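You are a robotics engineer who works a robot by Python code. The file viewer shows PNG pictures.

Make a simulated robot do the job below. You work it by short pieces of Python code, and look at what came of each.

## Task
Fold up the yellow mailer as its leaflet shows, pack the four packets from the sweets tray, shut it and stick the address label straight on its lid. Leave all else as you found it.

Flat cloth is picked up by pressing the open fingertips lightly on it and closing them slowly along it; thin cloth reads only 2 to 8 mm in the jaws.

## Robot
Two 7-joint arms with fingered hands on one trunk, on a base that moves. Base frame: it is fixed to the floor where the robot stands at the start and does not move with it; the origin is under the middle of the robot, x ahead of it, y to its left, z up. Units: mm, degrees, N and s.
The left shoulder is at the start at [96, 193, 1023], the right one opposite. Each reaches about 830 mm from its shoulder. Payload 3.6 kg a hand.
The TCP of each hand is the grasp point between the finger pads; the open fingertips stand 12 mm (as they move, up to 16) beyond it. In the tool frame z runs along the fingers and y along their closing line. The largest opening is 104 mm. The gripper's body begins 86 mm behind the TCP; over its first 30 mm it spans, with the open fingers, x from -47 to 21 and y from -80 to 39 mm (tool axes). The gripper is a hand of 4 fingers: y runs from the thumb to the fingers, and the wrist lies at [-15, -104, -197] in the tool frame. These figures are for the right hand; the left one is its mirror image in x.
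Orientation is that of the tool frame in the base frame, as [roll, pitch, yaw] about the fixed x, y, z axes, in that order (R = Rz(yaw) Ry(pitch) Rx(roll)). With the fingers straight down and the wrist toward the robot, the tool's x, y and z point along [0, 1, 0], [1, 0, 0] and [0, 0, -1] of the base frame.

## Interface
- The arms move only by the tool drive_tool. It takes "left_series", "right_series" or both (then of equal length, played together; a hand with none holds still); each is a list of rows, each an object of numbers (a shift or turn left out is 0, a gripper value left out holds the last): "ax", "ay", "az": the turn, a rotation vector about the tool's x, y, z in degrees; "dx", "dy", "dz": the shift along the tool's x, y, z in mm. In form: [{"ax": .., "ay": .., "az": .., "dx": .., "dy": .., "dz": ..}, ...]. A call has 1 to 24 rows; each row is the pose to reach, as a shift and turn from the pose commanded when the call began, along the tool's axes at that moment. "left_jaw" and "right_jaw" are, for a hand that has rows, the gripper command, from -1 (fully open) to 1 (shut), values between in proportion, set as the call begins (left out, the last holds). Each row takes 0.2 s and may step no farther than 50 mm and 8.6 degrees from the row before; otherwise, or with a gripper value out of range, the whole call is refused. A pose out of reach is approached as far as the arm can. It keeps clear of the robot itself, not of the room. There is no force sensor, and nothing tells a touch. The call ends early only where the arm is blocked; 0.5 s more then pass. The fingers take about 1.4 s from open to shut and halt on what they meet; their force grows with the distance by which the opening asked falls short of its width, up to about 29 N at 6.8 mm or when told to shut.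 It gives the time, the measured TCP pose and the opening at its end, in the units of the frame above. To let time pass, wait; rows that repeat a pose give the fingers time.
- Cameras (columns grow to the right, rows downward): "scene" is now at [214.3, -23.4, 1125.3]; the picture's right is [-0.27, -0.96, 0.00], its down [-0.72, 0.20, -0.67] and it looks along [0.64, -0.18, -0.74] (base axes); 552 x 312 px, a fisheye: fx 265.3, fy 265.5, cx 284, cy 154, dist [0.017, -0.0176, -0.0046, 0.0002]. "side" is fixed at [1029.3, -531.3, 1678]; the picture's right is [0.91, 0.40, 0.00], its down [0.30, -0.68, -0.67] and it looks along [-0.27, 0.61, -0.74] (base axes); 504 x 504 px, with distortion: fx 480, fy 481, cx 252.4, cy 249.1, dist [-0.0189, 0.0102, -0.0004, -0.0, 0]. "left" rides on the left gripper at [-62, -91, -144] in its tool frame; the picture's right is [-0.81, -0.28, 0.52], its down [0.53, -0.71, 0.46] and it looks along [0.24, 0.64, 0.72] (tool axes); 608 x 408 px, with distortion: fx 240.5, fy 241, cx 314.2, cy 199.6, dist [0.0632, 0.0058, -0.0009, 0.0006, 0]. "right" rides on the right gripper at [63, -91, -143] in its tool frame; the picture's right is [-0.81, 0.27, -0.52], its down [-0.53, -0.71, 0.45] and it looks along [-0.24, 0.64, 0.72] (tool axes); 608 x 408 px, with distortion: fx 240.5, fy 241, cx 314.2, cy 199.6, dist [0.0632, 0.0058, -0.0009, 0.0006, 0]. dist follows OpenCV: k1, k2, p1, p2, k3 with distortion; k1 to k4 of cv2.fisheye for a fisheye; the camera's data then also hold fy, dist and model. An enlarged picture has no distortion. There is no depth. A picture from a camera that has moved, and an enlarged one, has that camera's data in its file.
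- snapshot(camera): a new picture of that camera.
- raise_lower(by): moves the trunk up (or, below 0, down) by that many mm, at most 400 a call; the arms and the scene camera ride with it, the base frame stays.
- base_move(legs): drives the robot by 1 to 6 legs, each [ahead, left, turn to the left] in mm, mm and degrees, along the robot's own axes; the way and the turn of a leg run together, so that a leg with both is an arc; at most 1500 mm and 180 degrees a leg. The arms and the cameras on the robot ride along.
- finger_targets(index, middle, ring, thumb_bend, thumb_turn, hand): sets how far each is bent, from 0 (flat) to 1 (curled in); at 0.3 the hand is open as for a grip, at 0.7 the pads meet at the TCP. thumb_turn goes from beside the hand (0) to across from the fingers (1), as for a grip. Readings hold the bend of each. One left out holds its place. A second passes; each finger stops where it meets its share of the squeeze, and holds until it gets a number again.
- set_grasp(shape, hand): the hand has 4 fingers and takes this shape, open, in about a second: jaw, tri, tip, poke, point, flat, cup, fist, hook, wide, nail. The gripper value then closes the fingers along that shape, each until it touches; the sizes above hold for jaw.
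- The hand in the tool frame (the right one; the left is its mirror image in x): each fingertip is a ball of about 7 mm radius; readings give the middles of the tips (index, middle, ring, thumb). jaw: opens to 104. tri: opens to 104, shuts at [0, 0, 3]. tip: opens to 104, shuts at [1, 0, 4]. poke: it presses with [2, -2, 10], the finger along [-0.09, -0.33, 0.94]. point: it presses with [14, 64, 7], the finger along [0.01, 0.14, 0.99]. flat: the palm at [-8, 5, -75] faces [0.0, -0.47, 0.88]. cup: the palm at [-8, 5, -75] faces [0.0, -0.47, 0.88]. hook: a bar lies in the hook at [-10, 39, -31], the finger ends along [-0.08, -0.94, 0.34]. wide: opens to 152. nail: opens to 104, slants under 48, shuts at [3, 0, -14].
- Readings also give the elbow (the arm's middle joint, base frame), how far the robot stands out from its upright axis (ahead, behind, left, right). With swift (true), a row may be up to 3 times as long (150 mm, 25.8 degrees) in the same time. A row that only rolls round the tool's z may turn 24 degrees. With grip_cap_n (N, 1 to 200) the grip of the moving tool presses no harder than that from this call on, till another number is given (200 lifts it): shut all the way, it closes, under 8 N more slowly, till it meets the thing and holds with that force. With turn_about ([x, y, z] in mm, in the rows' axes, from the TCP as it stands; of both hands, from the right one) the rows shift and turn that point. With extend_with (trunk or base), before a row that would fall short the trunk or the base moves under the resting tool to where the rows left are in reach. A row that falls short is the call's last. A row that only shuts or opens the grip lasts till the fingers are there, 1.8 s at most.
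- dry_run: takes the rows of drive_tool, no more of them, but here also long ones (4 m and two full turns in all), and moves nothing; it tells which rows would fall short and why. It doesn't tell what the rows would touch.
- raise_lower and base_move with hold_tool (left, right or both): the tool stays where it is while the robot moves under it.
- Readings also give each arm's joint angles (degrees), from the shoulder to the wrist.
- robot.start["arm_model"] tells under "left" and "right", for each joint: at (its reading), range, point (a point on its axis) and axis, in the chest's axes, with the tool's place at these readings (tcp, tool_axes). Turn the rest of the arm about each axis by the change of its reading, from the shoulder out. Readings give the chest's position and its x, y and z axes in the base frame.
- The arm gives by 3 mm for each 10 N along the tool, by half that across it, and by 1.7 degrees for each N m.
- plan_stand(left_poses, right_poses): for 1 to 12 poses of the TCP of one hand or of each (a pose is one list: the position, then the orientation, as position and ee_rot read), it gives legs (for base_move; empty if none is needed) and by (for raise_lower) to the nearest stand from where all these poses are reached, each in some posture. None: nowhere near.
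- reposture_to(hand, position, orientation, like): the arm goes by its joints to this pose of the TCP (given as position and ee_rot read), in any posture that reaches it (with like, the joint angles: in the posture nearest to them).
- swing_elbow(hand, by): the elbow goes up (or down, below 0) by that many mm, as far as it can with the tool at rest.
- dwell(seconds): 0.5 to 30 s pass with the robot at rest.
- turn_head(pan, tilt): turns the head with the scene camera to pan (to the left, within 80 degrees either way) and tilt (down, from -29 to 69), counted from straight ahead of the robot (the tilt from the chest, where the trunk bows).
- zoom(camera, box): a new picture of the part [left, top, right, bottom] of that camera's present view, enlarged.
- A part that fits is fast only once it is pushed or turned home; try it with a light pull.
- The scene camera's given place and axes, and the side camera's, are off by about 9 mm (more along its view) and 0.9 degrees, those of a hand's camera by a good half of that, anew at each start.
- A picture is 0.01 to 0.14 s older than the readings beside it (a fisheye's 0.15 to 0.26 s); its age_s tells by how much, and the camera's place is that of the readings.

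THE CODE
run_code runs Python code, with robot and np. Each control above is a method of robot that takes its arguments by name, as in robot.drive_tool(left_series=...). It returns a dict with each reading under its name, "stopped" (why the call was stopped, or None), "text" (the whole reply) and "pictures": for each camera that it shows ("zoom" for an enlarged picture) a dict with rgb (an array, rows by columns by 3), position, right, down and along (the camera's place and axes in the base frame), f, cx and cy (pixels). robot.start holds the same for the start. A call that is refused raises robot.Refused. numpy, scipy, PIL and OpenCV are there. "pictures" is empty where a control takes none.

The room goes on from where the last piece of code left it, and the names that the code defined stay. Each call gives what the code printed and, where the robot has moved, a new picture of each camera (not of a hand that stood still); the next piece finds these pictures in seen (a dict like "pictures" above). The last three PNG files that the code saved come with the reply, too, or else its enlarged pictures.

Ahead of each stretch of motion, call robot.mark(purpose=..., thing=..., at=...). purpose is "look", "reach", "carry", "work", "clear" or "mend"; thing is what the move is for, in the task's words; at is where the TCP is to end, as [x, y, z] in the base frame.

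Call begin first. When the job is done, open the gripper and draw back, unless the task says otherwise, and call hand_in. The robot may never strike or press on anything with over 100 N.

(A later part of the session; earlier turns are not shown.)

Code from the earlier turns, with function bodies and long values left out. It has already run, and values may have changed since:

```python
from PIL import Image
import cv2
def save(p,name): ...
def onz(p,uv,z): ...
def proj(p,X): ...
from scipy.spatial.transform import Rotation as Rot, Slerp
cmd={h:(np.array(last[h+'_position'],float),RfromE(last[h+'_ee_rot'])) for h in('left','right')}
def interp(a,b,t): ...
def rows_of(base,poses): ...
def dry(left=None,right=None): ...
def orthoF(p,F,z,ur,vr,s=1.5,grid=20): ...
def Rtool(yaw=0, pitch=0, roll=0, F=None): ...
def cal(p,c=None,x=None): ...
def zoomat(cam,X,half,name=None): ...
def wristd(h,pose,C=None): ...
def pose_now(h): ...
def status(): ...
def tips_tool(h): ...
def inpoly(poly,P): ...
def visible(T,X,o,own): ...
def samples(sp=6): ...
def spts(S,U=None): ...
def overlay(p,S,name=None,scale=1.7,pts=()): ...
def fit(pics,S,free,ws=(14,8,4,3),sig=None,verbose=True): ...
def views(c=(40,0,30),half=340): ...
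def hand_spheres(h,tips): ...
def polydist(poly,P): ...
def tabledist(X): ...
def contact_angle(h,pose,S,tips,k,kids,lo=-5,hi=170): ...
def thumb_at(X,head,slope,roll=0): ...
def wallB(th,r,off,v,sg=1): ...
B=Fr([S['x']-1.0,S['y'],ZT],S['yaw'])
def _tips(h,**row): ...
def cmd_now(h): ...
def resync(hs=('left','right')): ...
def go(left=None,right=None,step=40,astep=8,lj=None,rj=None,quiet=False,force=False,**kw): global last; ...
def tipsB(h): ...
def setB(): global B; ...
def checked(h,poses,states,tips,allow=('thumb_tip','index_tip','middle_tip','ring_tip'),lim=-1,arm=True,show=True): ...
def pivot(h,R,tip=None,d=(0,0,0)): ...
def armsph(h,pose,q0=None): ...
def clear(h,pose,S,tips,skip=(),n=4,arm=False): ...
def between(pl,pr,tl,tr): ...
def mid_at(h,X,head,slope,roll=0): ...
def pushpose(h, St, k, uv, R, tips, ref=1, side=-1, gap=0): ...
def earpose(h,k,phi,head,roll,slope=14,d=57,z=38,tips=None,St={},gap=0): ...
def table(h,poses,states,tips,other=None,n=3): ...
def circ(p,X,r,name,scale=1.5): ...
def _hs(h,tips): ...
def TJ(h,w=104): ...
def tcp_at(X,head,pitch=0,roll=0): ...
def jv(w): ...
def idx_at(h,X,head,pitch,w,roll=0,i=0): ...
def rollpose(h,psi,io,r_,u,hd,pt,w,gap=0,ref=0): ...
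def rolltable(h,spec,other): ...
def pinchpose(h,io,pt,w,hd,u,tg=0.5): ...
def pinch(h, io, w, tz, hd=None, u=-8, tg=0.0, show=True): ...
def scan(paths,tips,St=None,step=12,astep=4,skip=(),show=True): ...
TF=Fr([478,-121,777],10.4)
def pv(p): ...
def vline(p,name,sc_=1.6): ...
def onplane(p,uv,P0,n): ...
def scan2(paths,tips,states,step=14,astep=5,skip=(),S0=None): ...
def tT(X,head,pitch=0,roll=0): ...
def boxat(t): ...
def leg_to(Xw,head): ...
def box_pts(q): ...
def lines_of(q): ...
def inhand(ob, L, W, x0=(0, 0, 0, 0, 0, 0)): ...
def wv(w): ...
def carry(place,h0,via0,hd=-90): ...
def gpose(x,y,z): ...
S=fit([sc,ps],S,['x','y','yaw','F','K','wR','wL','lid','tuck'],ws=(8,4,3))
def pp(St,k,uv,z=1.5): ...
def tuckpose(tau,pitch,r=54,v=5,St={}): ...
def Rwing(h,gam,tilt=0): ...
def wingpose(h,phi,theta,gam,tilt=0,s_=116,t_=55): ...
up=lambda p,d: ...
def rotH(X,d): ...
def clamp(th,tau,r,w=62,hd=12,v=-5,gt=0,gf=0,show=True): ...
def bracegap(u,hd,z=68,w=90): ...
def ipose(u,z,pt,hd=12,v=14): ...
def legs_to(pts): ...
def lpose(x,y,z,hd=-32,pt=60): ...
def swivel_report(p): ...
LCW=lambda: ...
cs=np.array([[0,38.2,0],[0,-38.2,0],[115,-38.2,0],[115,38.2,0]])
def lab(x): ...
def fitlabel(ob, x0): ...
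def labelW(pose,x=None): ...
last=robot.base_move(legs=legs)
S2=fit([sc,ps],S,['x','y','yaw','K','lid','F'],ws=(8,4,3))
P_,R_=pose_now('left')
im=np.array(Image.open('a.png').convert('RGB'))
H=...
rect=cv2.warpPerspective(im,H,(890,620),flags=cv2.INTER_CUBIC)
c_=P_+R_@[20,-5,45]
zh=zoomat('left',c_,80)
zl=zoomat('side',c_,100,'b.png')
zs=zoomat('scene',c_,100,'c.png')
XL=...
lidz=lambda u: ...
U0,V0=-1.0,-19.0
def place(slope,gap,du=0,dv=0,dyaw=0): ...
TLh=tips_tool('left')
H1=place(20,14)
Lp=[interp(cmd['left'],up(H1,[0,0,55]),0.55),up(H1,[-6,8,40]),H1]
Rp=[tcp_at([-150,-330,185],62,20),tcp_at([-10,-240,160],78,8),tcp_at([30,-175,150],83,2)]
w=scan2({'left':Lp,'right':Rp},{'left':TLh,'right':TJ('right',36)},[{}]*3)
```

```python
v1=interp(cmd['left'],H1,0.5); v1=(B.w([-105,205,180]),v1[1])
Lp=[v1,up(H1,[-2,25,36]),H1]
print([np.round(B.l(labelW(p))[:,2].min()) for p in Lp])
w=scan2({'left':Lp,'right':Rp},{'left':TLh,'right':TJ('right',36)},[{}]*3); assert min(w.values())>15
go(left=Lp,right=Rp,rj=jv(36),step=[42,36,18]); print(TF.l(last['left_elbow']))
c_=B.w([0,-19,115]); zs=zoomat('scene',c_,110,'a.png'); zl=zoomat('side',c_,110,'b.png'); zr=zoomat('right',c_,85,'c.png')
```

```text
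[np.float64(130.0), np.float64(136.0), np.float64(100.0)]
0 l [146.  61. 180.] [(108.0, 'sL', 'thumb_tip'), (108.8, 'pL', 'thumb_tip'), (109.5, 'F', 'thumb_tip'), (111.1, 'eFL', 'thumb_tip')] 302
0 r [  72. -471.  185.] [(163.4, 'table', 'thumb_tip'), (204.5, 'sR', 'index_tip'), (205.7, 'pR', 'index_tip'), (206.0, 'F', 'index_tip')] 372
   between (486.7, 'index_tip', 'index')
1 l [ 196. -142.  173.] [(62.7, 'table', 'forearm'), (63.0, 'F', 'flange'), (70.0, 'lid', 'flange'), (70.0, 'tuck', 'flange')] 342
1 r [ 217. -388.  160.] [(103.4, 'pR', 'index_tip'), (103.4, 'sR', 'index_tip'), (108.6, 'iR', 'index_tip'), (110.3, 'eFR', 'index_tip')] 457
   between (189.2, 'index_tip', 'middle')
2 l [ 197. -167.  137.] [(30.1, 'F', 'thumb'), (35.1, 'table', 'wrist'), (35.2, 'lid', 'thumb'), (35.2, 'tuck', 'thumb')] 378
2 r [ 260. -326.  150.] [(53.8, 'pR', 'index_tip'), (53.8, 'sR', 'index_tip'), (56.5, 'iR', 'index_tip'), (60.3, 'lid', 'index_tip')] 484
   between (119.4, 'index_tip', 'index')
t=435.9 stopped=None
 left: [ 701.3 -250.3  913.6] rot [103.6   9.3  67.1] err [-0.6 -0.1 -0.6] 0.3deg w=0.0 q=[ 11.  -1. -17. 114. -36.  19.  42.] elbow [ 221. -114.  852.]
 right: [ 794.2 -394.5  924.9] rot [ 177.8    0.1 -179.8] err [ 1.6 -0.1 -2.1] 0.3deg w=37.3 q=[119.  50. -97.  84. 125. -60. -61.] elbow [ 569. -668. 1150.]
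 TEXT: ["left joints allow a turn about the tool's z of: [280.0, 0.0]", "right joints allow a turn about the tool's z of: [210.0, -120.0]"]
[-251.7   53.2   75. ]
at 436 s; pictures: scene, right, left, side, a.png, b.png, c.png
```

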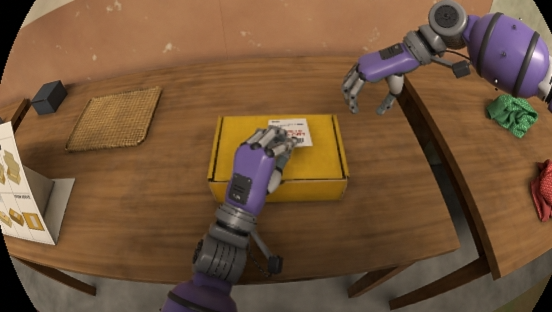

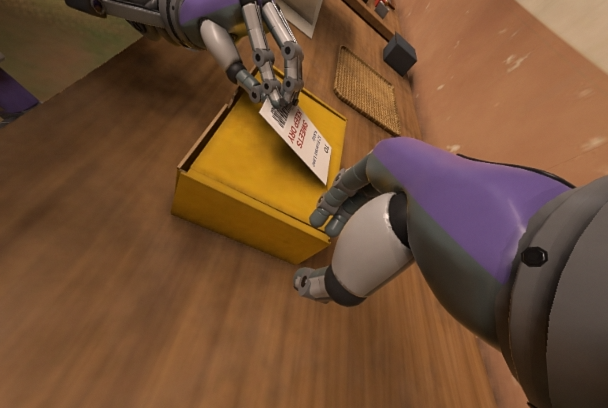

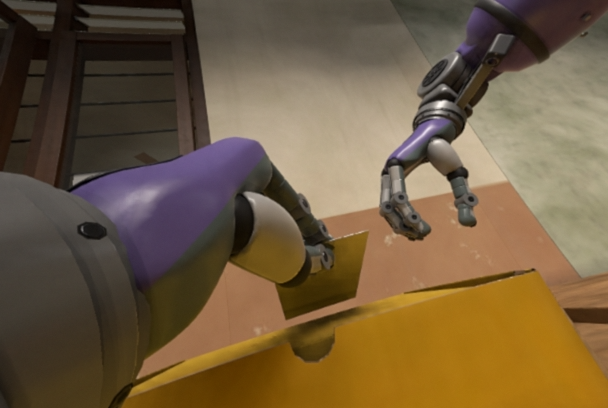

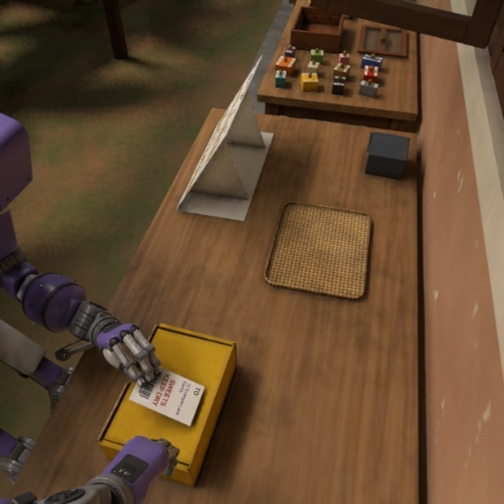

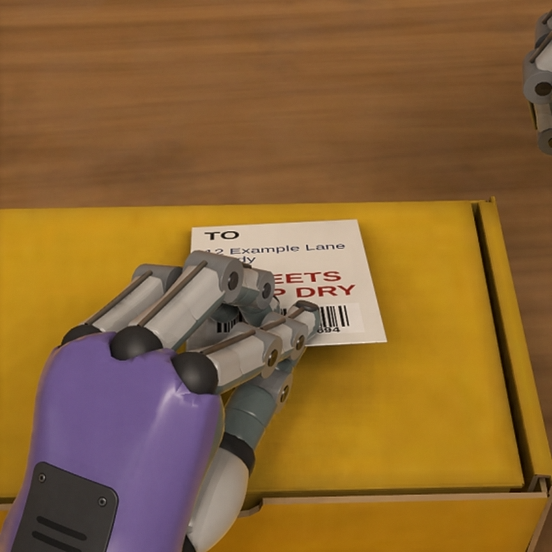

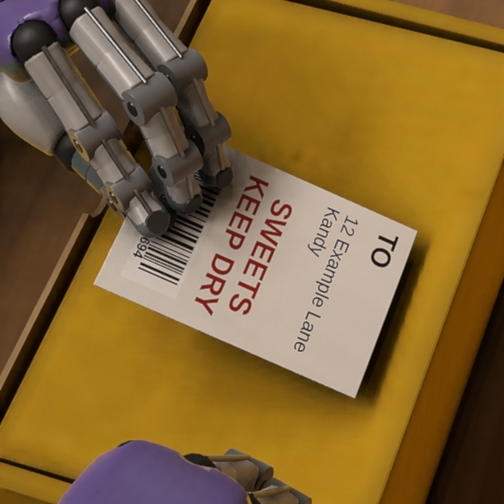

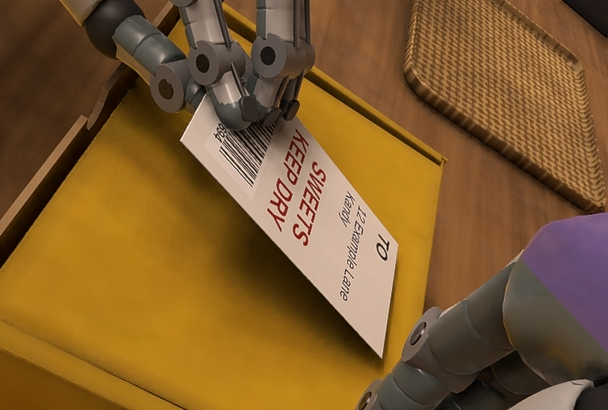

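```python
import inspect
print(XL, cs, U0, V0)
status()
```

```text
[ -4.1  -0.9  -9.4 -78.8 -43.2 -47. ] [[  0.   38.2   0. ]
 [  0.  -38.2   0. ]
 [115.  -38.2   0. ]
 [115.   38.2   0. ]] -1.0 -19.0
left pos [ 703.9 -251.9  912.7] err [ 2.  -1.7 -1.4] rot err [ 0.1 -0.2  0.2] tip err [ 1.6 -1.9 -1.3]
right pos [ 794.1 -393.3  925.1] err [ 1.5  1.1 -1.9] rot err [0.2 0.2 0. ] tip err [ 1.5  1.1 -1.5]
at 436 s; pictures: none, as the robot has not moved
```

```python
X0=XL.copy()
print('old', np.round(B.l(labelW(pose_now('left'))),1))
ob=[(zs,3,(192,227),0),(zs,2,(357,219),0),(zs,1,(387,342),0),(zl,1,(94,283),0),(zl,2,(355,398),0),(zl,3,(417,232),0),(zr,1,(180,140),0),(zr,2,(382,359),0),(zr,3,(398,244),0)]
for p,i,uv,o in ob: print(i, np.round(proj(p,labelW(pose_now('left'))[i]),1), uv)
X1=fitlabel(ob,XL)
print('new', np.round(B.l(labelW(pose_now('left'),X1)),1))
save(zs,'a.png'); save(zl,'b.png'); save(zr,'c.png')
print(tipsB('left'),tipsB('right'))
```

```text
old [[-49.9  17.2 137.8]
 [-49.7 -59.2 137.6]
 [ 58.5 -58.8  98.7]
 [ 58.3  17.6  98.8]]
3 [191.5 213.7] (192, 227)
2 [357.5 210.8] (357, 219)
1 [387.2 335.3] (387, 342)
1 [ 91.3 284.1] (94, 283)
2 [353.7 397.2] (355, 398)
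3 [418.  228.1] (417, 232)
1 [178.7 143.2] (180, 140)
2 [387.8 361.8] (382, 359)
3 [407.9 244.2] (398, 244)
[ -3.4  -2.4  -9.7 -79.9 -41.3 -49. ] [-1.4 -1.3 -1.2 -1.8 -1.9 -6.7 -1.6 -0.4 -2.3 -0.1 -2.  -0.3 -0.4  2.3 -0.2  4.3 -0.3  4.7]
axes in tool [[ 0.5 -0.1  0.8]
 [ 0.8 -0.  -0.5]
 [ 0.1  1.   0.1]]
thumb,index,middle,ring in label [[12.7 -3.8 -4.5]
 [10.3 -9.3  5.1]
 [16.3  6.   6.9]
 [24.1 20.3  6.3]]
new [[-50.8  17.9 135. ]
 [-49.6 -58.4 137.5]
 [ 57.5 -58.1  95.6]
 [ 56.3  18.3  93.1]]
[[-38.6 -29.3 137.6]
 [-32.6 -14.  136.6]
 [-25.8   0.3 132.6]
 [-39.9 -24.1 127.6]] [[  29.1 -149.1  145.2]
 [  46.1 -150.3  145.2]
 [  62.  -152.3  149.1]
 [  28.6 -200.5  144. ]]
at 436 s; pictures: scene, side, a.png, b.png, c.png
```

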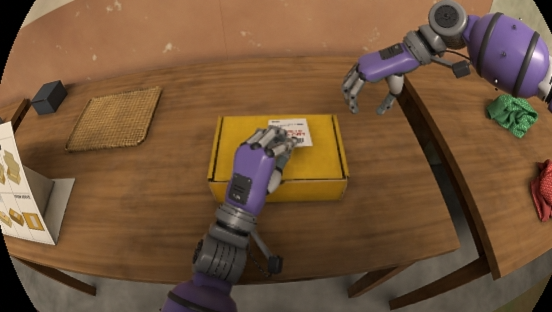

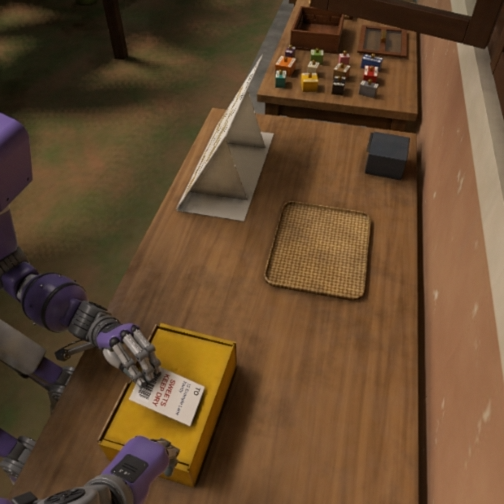

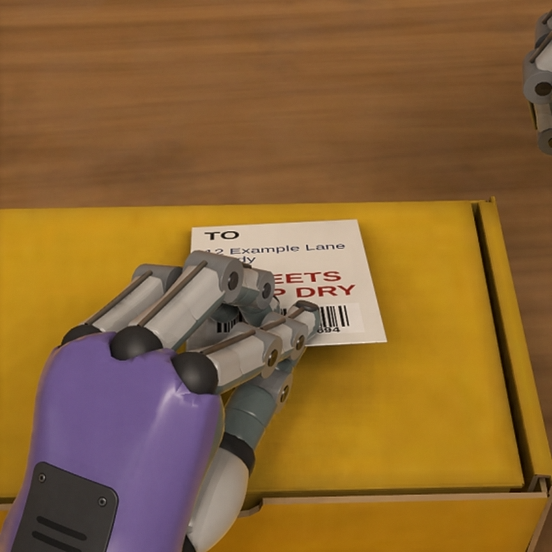

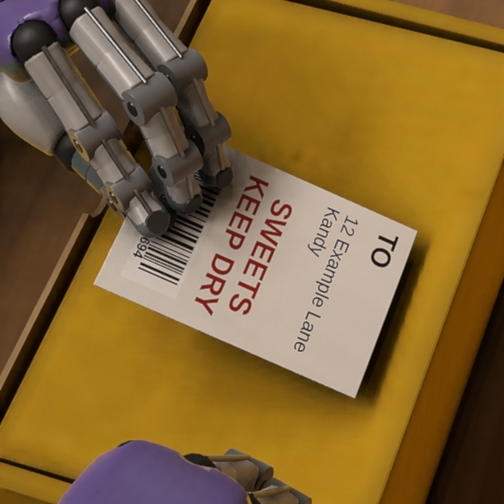

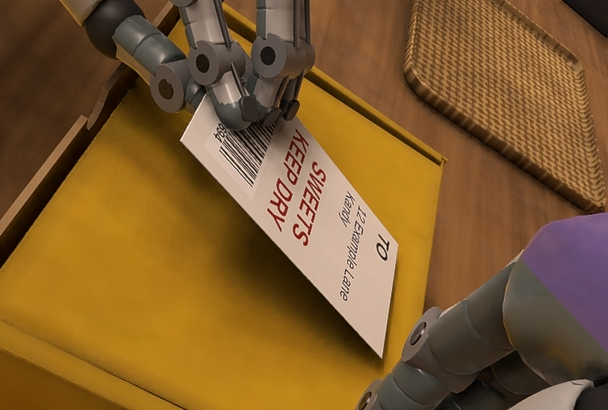

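```python
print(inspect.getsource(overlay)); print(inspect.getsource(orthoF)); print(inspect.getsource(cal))
zS=zoomat('side',B.w([0,0,85]),190)
zC=zoomat('scene',B.w([0,0,85]),190)
from PIL import Image
im=orthoF(zS,B,84.5,(-110,110),(-170,170),3,20)
print(type(im))
```

```text
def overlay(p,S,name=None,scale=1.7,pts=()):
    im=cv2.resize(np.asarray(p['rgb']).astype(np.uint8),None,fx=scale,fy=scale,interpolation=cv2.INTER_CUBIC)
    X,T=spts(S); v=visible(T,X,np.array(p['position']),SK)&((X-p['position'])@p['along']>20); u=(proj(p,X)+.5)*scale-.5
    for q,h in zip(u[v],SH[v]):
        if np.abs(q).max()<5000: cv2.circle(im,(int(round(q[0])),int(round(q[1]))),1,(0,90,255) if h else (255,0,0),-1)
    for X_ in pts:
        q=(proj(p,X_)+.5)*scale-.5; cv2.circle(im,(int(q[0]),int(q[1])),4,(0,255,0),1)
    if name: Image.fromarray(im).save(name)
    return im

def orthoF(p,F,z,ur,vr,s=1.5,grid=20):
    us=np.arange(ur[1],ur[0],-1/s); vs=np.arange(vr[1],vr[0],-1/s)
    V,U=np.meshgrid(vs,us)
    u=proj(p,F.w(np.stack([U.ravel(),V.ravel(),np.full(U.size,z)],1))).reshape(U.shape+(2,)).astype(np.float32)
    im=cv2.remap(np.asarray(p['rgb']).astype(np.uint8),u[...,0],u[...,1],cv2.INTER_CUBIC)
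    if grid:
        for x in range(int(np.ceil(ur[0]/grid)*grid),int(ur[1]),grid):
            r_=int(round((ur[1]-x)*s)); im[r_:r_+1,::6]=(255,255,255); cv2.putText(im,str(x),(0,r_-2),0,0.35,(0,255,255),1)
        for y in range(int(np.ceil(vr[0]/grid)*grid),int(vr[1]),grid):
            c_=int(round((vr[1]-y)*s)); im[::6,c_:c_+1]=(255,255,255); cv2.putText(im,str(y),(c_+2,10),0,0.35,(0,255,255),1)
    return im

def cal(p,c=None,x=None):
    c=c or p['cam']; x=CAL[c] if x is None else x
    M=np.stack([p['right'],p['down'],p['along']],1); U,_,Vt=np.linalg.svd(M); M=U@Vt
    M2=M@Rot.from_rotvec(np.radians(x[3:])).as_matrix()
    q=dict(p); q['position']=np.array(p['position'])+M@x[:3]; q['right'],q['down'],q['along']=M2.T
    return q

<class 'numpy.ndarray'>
at 436 s; pictures: 1402_zoom.png, 1404_zoom.png
```

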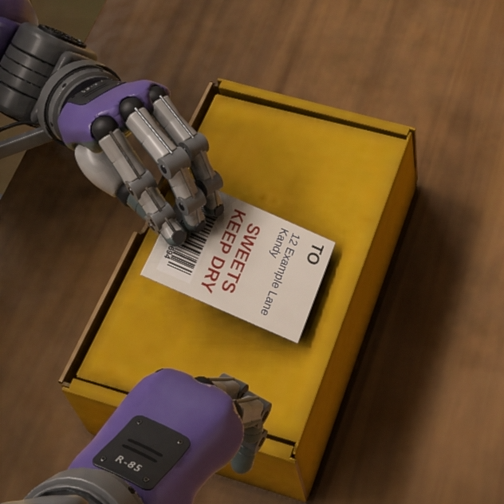

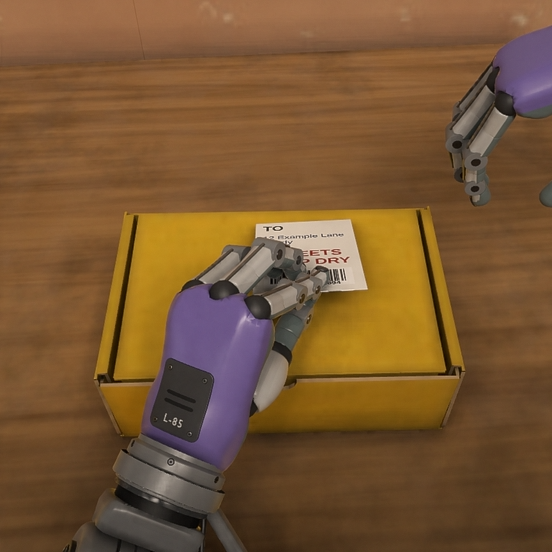

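```python
a=orthoF(zS,B,86,(-110,110),(-170,170),2.6,20); b=orthoF(zC,B,86,(-110,110),(-170,170),2.6,20)
Image.fromarray(np.vstack([a,b])).save('a.png')
zR=zoomat('right',B.w([0,0,85]),150)
c=orthoF(zR,B,86,(-110,110),(-170,170),2.6,20); Image.fromarray(c).save('b.png')
for p,i,uv,o in ob: print(i,np.round(B.l(onz(p,uv,777+(95 if i>1 else 137))),1))
```

```text
3 [53.5 17.5 95. ]
2 [ 56.9 -58.7  95. ]
1 [-52.4 -58.9 137. ]
1 [-49.1 -58.2 137. ]
2 [ 58.3 -57.7  95. ]
3 [57.6 17.5 95. ]
1 [-49.9 -56.5 137. ]
2 [ 57.6 -55.2  95. ]
3 [55.1 18.9 95. ]
at 436 s; pictures: a.png, b.png
```

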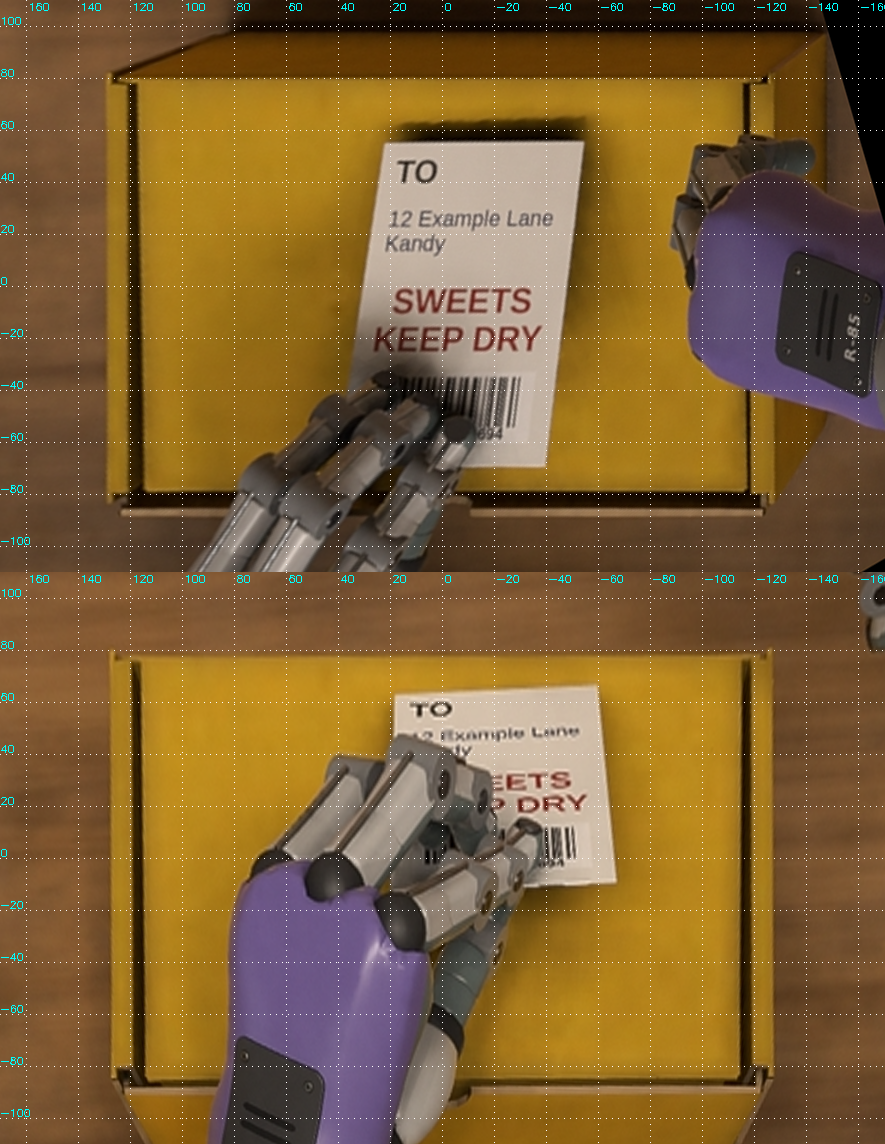

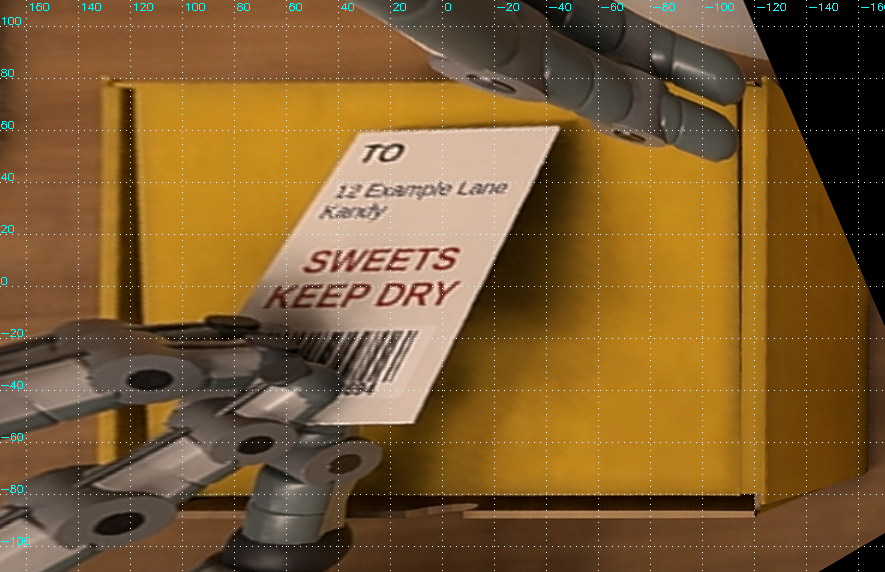

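```python
XL=0.8*X1+0.2*X0
PL=place(20,0.5)
print(np.round(B.l(labelW(PL)),1))
# measured-vs-commanded offset of the left hand
Pn,Rn=pose_now('left'); eL=Pn-cmd['left'][0]; eR=pose_now('right')[0]-cmd['right'][0]
print(eL,eR, B.l(Pn)-B.l(cmd['left'][0]))
TR=tips_tool('right'); print(TR)
def pin(u,z,head=83,pitch=3.3,v=V0):
    R=Rtool(head,pitch,0,B); m=(TR[0]+TR[3])/2
    return (B.w([u,v,z])-R@m,R)
for pt in (0.7,2,3.3):
    p=pin(46,100,83,pt); print(pt,np.round(B.l(TR@p[1].T+p[0]),1).tolist())
```

```text
[[-51.6  19.2 125.7]
 [-51.6 -57.2 125.7]
 [ 56.5 -57.2  86.3]
 [ 56.5  19.2  86.3]]
[ 2.  -1.7 -1.4] [ 1.5  1.1 -1.9] [ 1.8 -1.9 -1.4]
[[  5.5  24.3   3.9]
 [-11.5  25.2   3.9]
 [-27.5  25.3  -0.1]
 [ -0.2 -26.7   3.1]]
0.7 [[46.3, 6.7, 99.9], [63.3, 5.5, 99.9], [79.1, 3.6, 103.9], [45.7, -44.7, 100.1]]
2 [[46.3, 6.7, 100.5], [63.3, 5.5, 100.5], [79.1, 3.5, 104.5], [45.7, -44.7, 99.5]]
3.3 [[46.3, 6.7, 101.1], [63.3, 5.5, 101.1], [79.1, 3.4, 105.1], [45.7, -44.7, 98.9]]
at 436 s; pictures: scene, side
```

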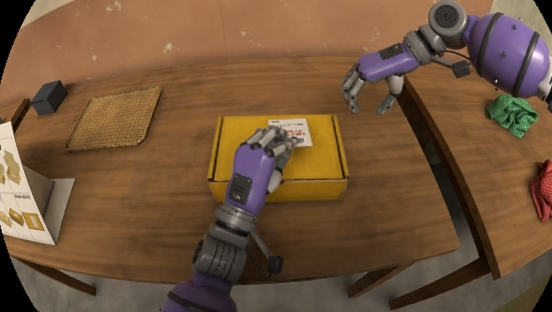

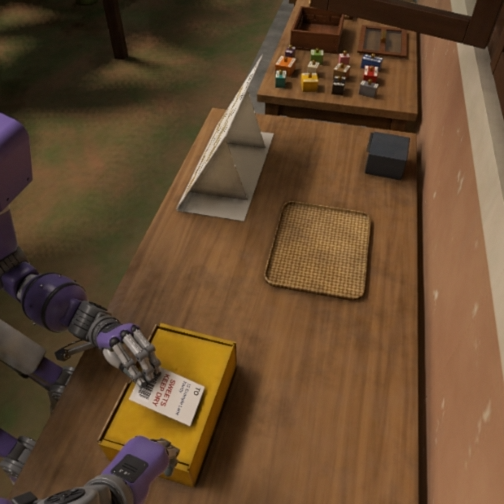

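```python
PLc=(PL[0]-eL+[0,0,0.3],PL[1])
def pinc(u,z): 
    p=pin(u,z,83,0.9); return (p[0]-eR,p[1])
robot.mark(purpose='carry',thing='address label',at=[float(x) for x in PLc[0]])
r1=up(pinc(46,135),[-2,-30,0]); r2=pinc(46,118); r3=pinc(46,105)
mid=interp(cmd['left'],PLc,0.6)
go(left=[mid,interp(cmd['left'],PLc,0.9),PLc],right=[r1,r2,r3],step=25)
status()
print(np.round(B.l(labelW(pose_now('left'))),1)); print(np.round(tipsB('right'),1))
z1=zoomat('side',B.w([10,-19,95]),90,'a.png'); z2=zoomat('right',B.w([10,-19,95]),90,'b.png'); z3=zoomat('left',B.w([20,-19,95]),90,'c.png')
```

```text
t=438.7 stopped=None
 left: [ 701.  -249.   903.9] rot [103.6   7.5  66.3] err [0.7 0.1 0.2] 0.2deg w=0.0 q=[ 11.  -1. -16. 112. -38.  22.  43.] elbow [ 220. -110.  850.]
 right: [ 790.8 -236.   888.4] rot [ 179.1   -0.1 -179.6] err [1.1 1.6 1. ] 0.1deg w=37.3 q=[ 118.   28. -102.   79.  119.  -48.  -47.] elbow [ 628. -562. 1146.]
 TEXT: ["left joints allow a turn about the tool's z of: [270.0, 0.0]", "right joints allow a turn about the tool's z of: [20.0, -60.0]"]
left pos [ 702.2 -249.3  903.2] err [ 2.  -0.1 -0.5] rot err [ 0. -0. -0.] tip err [ 2.  -0.2 -0.5]
right pos [ 790.1 -236.   888.1] err [0.4 1.6 0.7] rot err [0.  0.3 0. ] tip err [0.4 1.6 0.7]
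[[-51.4  20.8 126.9]
 [-51.4 -55.6 126.9]
 [ 56.7 -55.7  87.6]
 [ 56.7  20.7  87.6]]
[[ 45.1   7.6 107.8]
 [ 62.    5.5 107.7]
 [ 78.    4.4 111.6]
 [ 44.6 -43.7 107.7]]
at 439 s; pictures: scene, right, left, side, a.png, b.png, c.png
```

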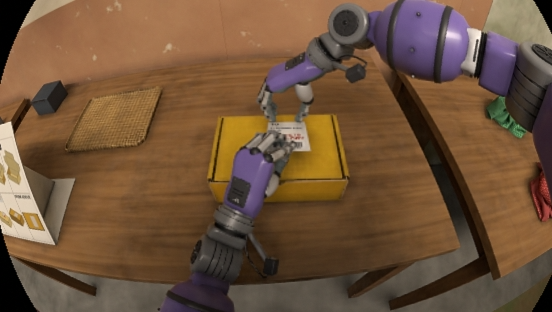

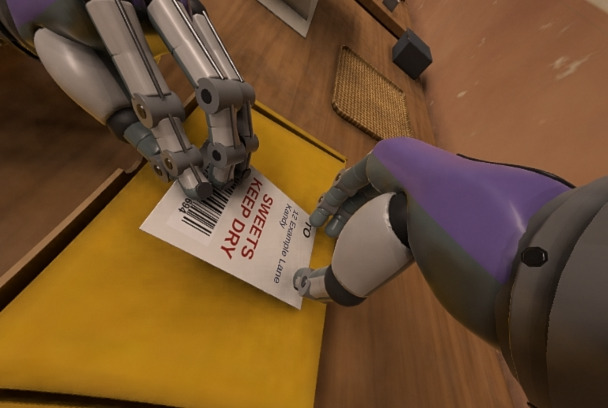

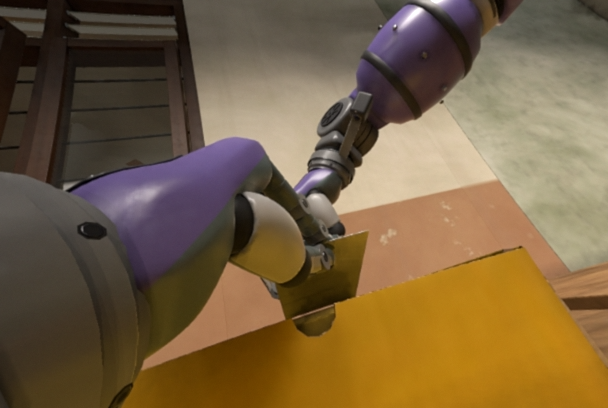

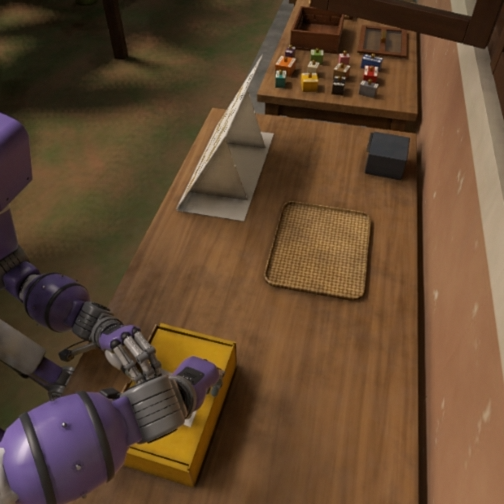

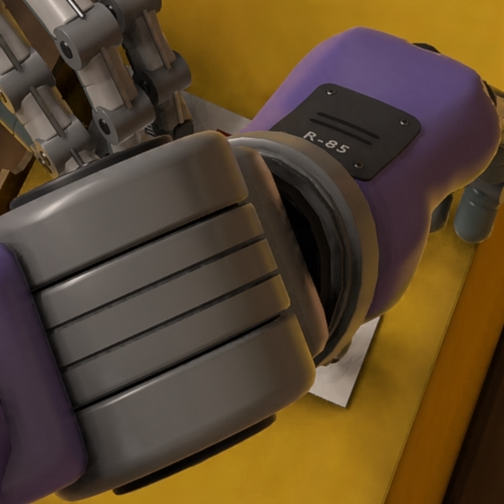

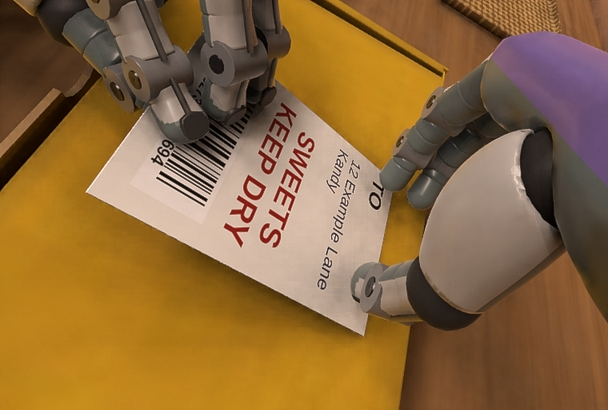

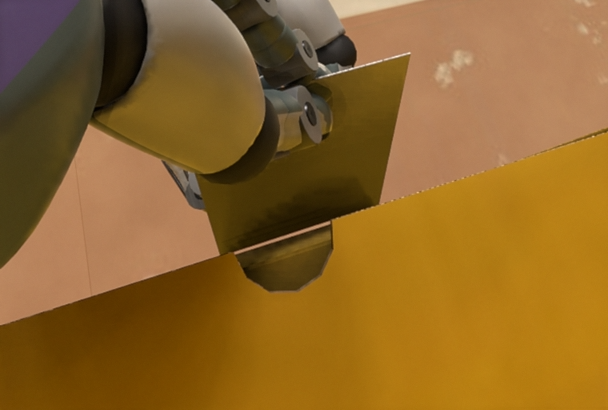

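```python
pr=up(cmd['right'],[0.5,0,-9]); pl=up(cmd['left'],[0,0,-2])
robot.mark(purpose='work',thing='address label',at=[float(x) for x in pr[0]])
go(left=[pl,pl],right=[up(cmd['right'],[0.3,0,-5]),pr],step=6)
status()
print(np.round(B.l(labelW(pose_now('left'))),1)); print(np.round(tipsB('right'),1)); print({k:v for k,v in last.items() if 'finger' in k or 'bend' in k})
z1=zoomat('scene',B.w([10,-19,95]),90,'a.png'); z2=zoomat('right',B.w([10,-19,95]),90,'b.png'); z3=zoomat('left',B.w([20,-19,95]),90,'c.png')
```

```text
t=439.4 stopped=None
 left: [ 699.4 -250.3  902.5] rot [103.5   7.5  66.1] err [-0.9 -1.2  0.8] 0.3deg w=0.0 q=[ 11.  -1. -16. 111. -38.  22.  43.] elbow [ 221. -110.  853.]
 right: [ 790.4 -237.1  882.3] rot [ 179.     0.1 -179.7] err [0.2 0.5 3.9] 0.1deg w=37.8 q=[ 117.   28. -102.   78.  119.  -48.  -48.] elbow [ 627. -566. 1140.]
 TEXT: ["left joints allow a turn about the tool's z of: [270.0, 0.0]", "right joints allow a turn about the tool's z of: [20.0, -60.0]"]
left pos [ 701.4 -249.5  900.6] err [ 1.2 -0.4 -1.1] rot err [ 0.  -0.1 -0.1] tip err [ 1.1 -0.5 -1.1]
right pos [ 791.3 -236.2  882.8] err [1.1 1.4 4.4] rot err [ 0.   0.2 -0. ] tip err [1.2 1.4 4.5]
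[[-52.2  20.6 124.3]
 [-52.3 -55.8 124.3]
 [ 55.8 -56.   85.1]
 [ 55.9  20.4  85.1]]
[[ 45.9   7.3 102.4]
 [ 62.7   5.1 102.4]
 [ 78.7   4.1 106.3]
 [ 45.3 -44.1 103.4]]
{'left_bend': [0.7, 0.72, 0.71, 0.69, 1.0], 'left_fingertips': [[-6.1, 2.2, 4.1], [11.0, 3.2, 0.6], [26.8, 0.5, -0.3], [0.3, -8.2, 3.3]], 'right_bend': [0.57, 0.57, 0.56, 0.54, 1.0], 'right_fingertips': [[6.1, 25.2, 4.2], [-10.8, 24.8, 4.2], [-26.9, 25.6, 0.4], [0.0, -26.5, 1.9]]}
at 439 s; pictures: scene, right, side, a.png, b.png, c.png
```

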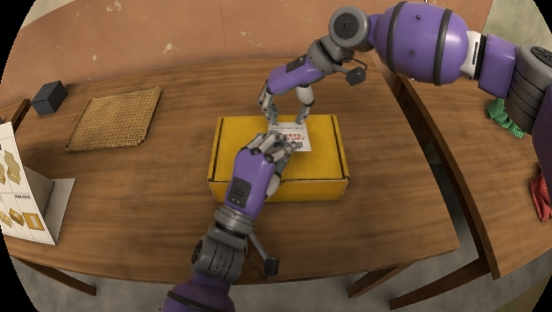

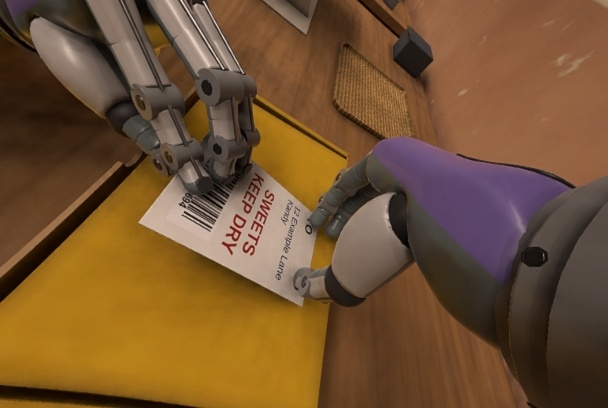

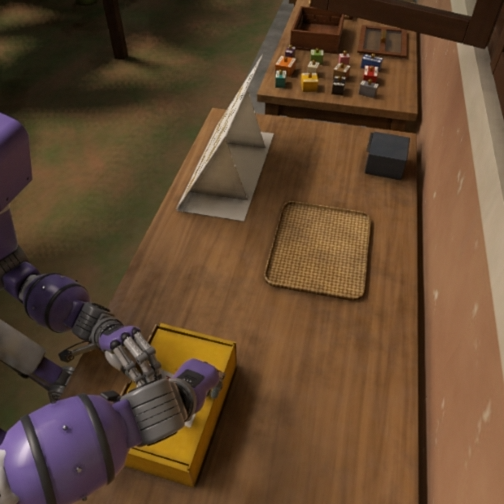

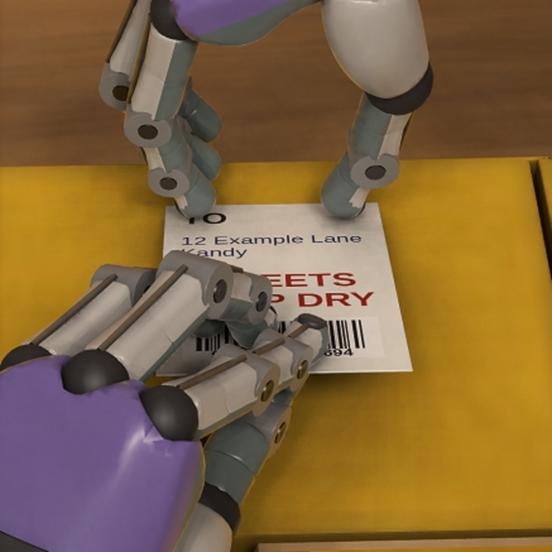

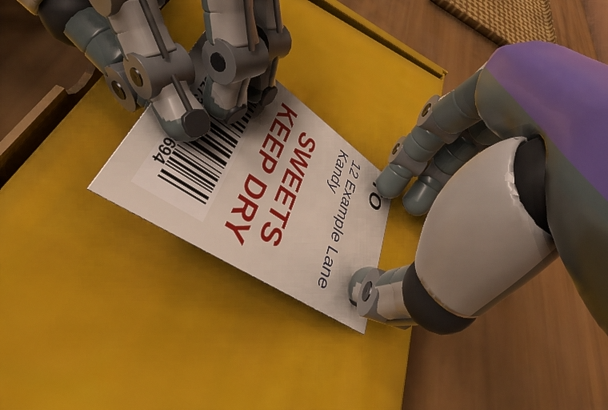

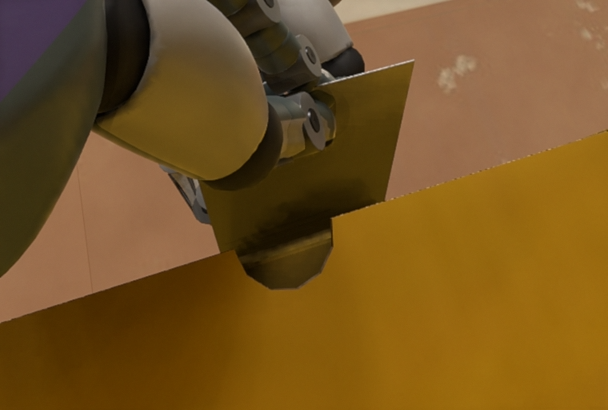

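```python
L0=cmd['left']; R0=cmd['right']
Lp=[up(L0,d) for d in ([-8,0,-2],[-18,0,-5],[-28,0,-8],[-42,0,-8],[-70,4,2])]
Rp=[up(R0,d) for d in ([0,0,0],[0,0,-0.7],[0,0,-2],[0,0,-3],[0,0,-3.5])]
t=robot.dry_run(left_series=rows_of(L0,Lp),right_series=rows_of(R0,Rp))['text']; print(t[:300])
if 'every row is in reach' in t:
    robot.mark(purpose='clear',thing='address label',at=[float(x) for x in Lp[-1][0]])
    r=robot.finger_targets(index=0.55,middle=0.55,ring=0.55,hand='left'); print(r['stopped'],r['left_fingertips'],r['left_bend'])
    go(left=Lp,right=Rp,step=[8,10,10,15,30])
    status(); print(np.round(tipsB('right'),1),np.round(tipsB('left'),1))
    z1=zoomat('scene',B.w([0,-19,85]),100,'a.png'); z2=zoomat('right',B.w([0,-19,85]),100,'b.png'); z3=zoomat('left',B.w([20,-19,95]),90,'c.png')
```

```text
every row is in reach
left fingertips at the last pose, as now bent (base frame): [[632.0, -261.0, 906.0], [636.0, -245.0, 905.0], [641.0, -230.0, 901.0], [631.0, -256.0, 896.0]]
right fingertips at the last pose, as now bent (base frame): [[784.0, -213.0, 871.0], [801.0, -213.0, 871.0], [817.0, -21
None [[-5.2, 9.6, 6.5], [10.2, 15.3, 2.0], [27.3, 10.4, 0.4], [0.9, -9.3, 3.6]] [0.64, 0.65, 0.67, 0.69, 1.0]
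t=442.8 stopped=None
 left: [ 629.9 -253.1  902.2] rot [103.5   7.5  66.2] err [-0.4  1.  -1.5] 0.2deg w=22.9 q=[ -2.   2. -18. 120. -30.  25.  33.] elbow [ 152. -100.  873.]
 right: [ 789.6 -238.2  877. ] rot [ 179.2   -0.1 -179.7] err [-0.6 -0.6  2.1] 0.1deg w=37.3 q=[ 117.   28. -102.   78.  118.  -48.  -48.] elbow [ 626. -560. 1137.]
 TEXT: ["left joints allow a turn about the tool's z of: [80.0, 0.0]", "right joints allow a turn about the tool's z of: [20.0, -60.0]"]
left pos [ 631.4 -253.5  903. ] err [ 1.1  0.6 -0.7] rot err [ 0.1 -0.  -0.1] tip err [ 1.2  0.5 -0.7]
right pos [ 789.5 -238.8  878.6] err [-0.8 -1.2  3.7] rot err [-0.   0.3  0. ] tip err [-0.7 -1.2  3.6]
[[ 43.6   4.9  97.7]
 [ 60.5   2.8  97.6]
 [ 76.5   1.7 101.5]
 [ 42.1 -46.3  97.7]] [[-102.3  -23.9  153.3]
 [ -96.2   -7.6  149.3]
 [ -90.1    7.8  148.3]
 [-111.5  -16.6  118.3]]
at 443 s; pictures: scene, right, left, side, a.png, b.png, c.png
```

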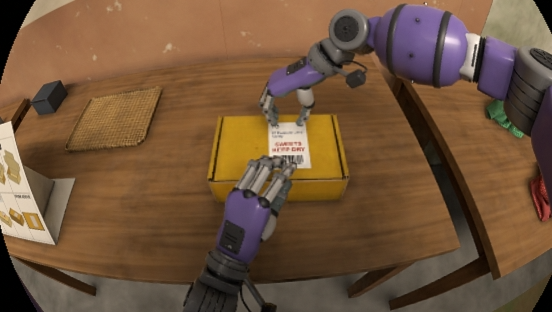

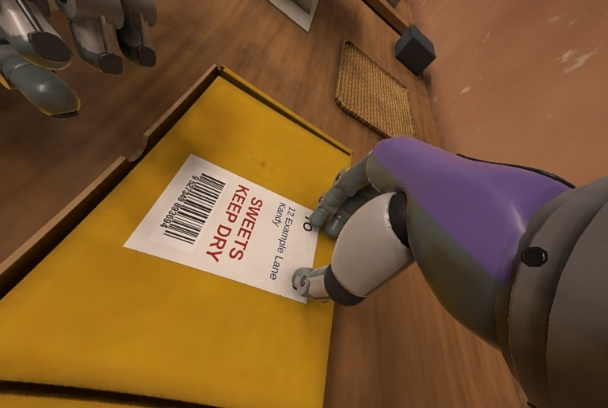

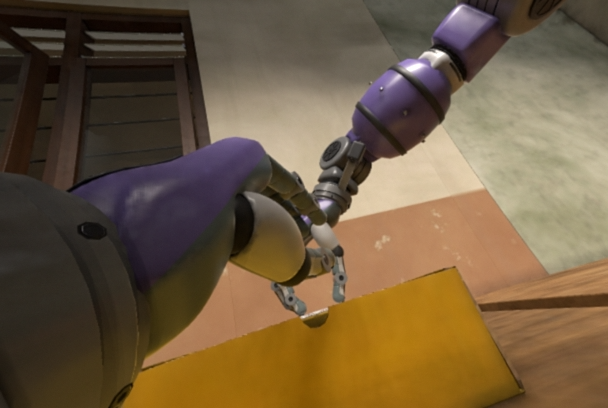

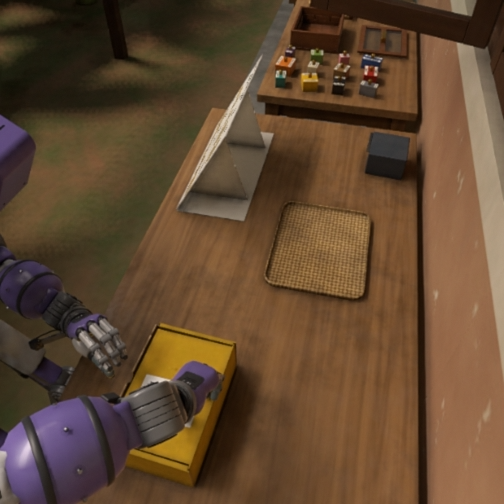

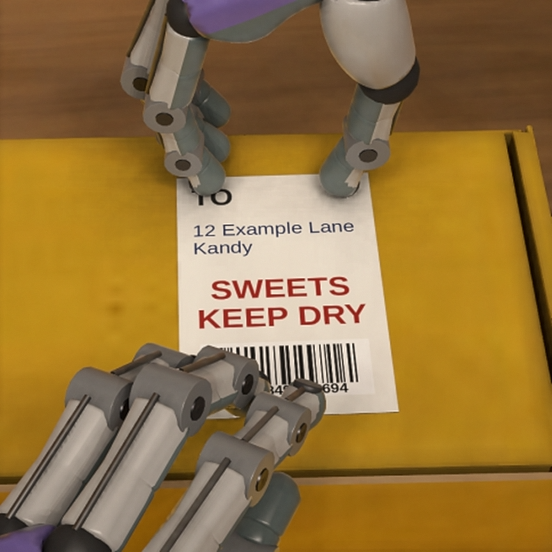

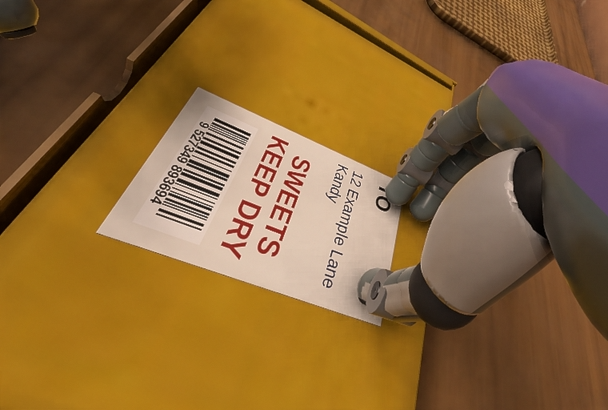

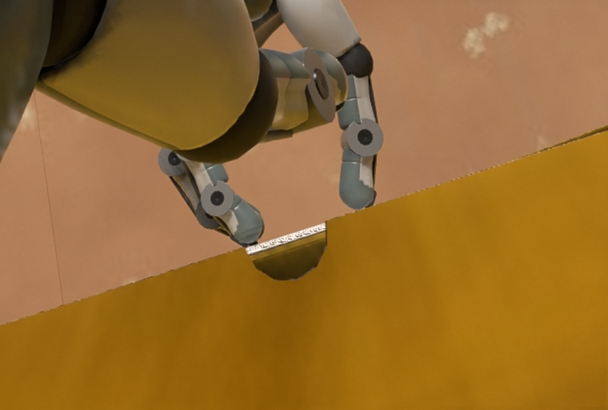

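```python
zC=zoomat('scene',B.w([0,0,85]),170); zR=zoomat('right',B.w([0,-10,85]),140)
a=orthoF(zC,B,84.5,(-100,100),(-140,140),3,20); b=orthoF(zR,B,84.5,(-100,100),(-140,140),3,20)
Image.fromarray(np.vstack([a,b])).save('a.png')
for p,uvs in ((z1,[(176,176),(368,173),(398,412)]),(z2,[(198,87),(96,232),(381,325)])):
    print([np.round(B.l(onz(p,uv,777+84.7)),1).tolist() for uv in uvs])
print(B.l(cmd['left'][0]),B.l(cmd['right'][0]))
```

```text
[[56.0, 18.7, 84.7], [55.8, -57.8, 84.7], [-60.7, -59.6, 84.7]]
[[-61.4, 18.1, 84.7], [-60.0, -58.1, 84.7], [55.7, -54.8, 84.7]]
[-113.1  -15.1  126.7] [ 47.6 -19.1  97.9]
at 443 s; pictures: a.png
```

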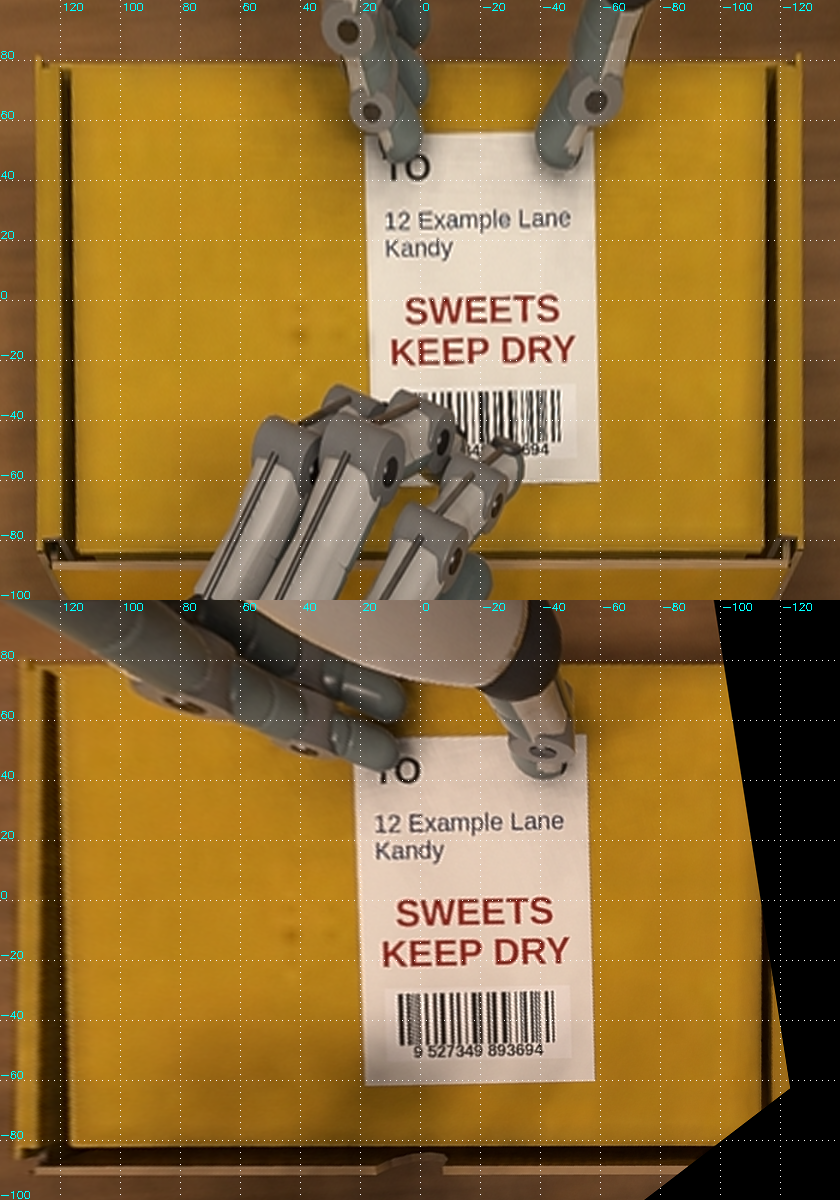

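```python
def prs(u,h): return pin(u,lidz(u)+h,83,0.9,v=-20)
print(B.l(prs(46,8.5)[0]),B.l(cmd['right'][0]))
R0=cmd['right']; L0=cmd['left']
Lend=up(L0,[-35,95,55])
dry(left=[interp(L0,Lend,0.5),Lend]); dry(right=[prs(46,22),prs(0,22),prs(0,7),prs(-48,22),prs(-48,7),prs(-48,60),up(prs(-48,120),[0,-130,0])])
```

```text
[ 48.7 -19.2  97.5] [ 47.6 -19.1  97.9]
every row is in reach
left fingertips at the last pose, as now bent (base frame): [[594.0, -172.0, 986.0], [598.0, -155.0, 982.0], [602.0, -140.0, 981.0], [584.0, -166.0, 951.0]]
every row is in reach
right fingertips at the last pose, as now bent (base frame): [[709.0, -354.0, 980.0], [726.0, -354.0, 980.0], [742.0, -353.0, 984.0], [714.0, -405.0, 980.0]]
at 443 s; pictures: scene, side
```

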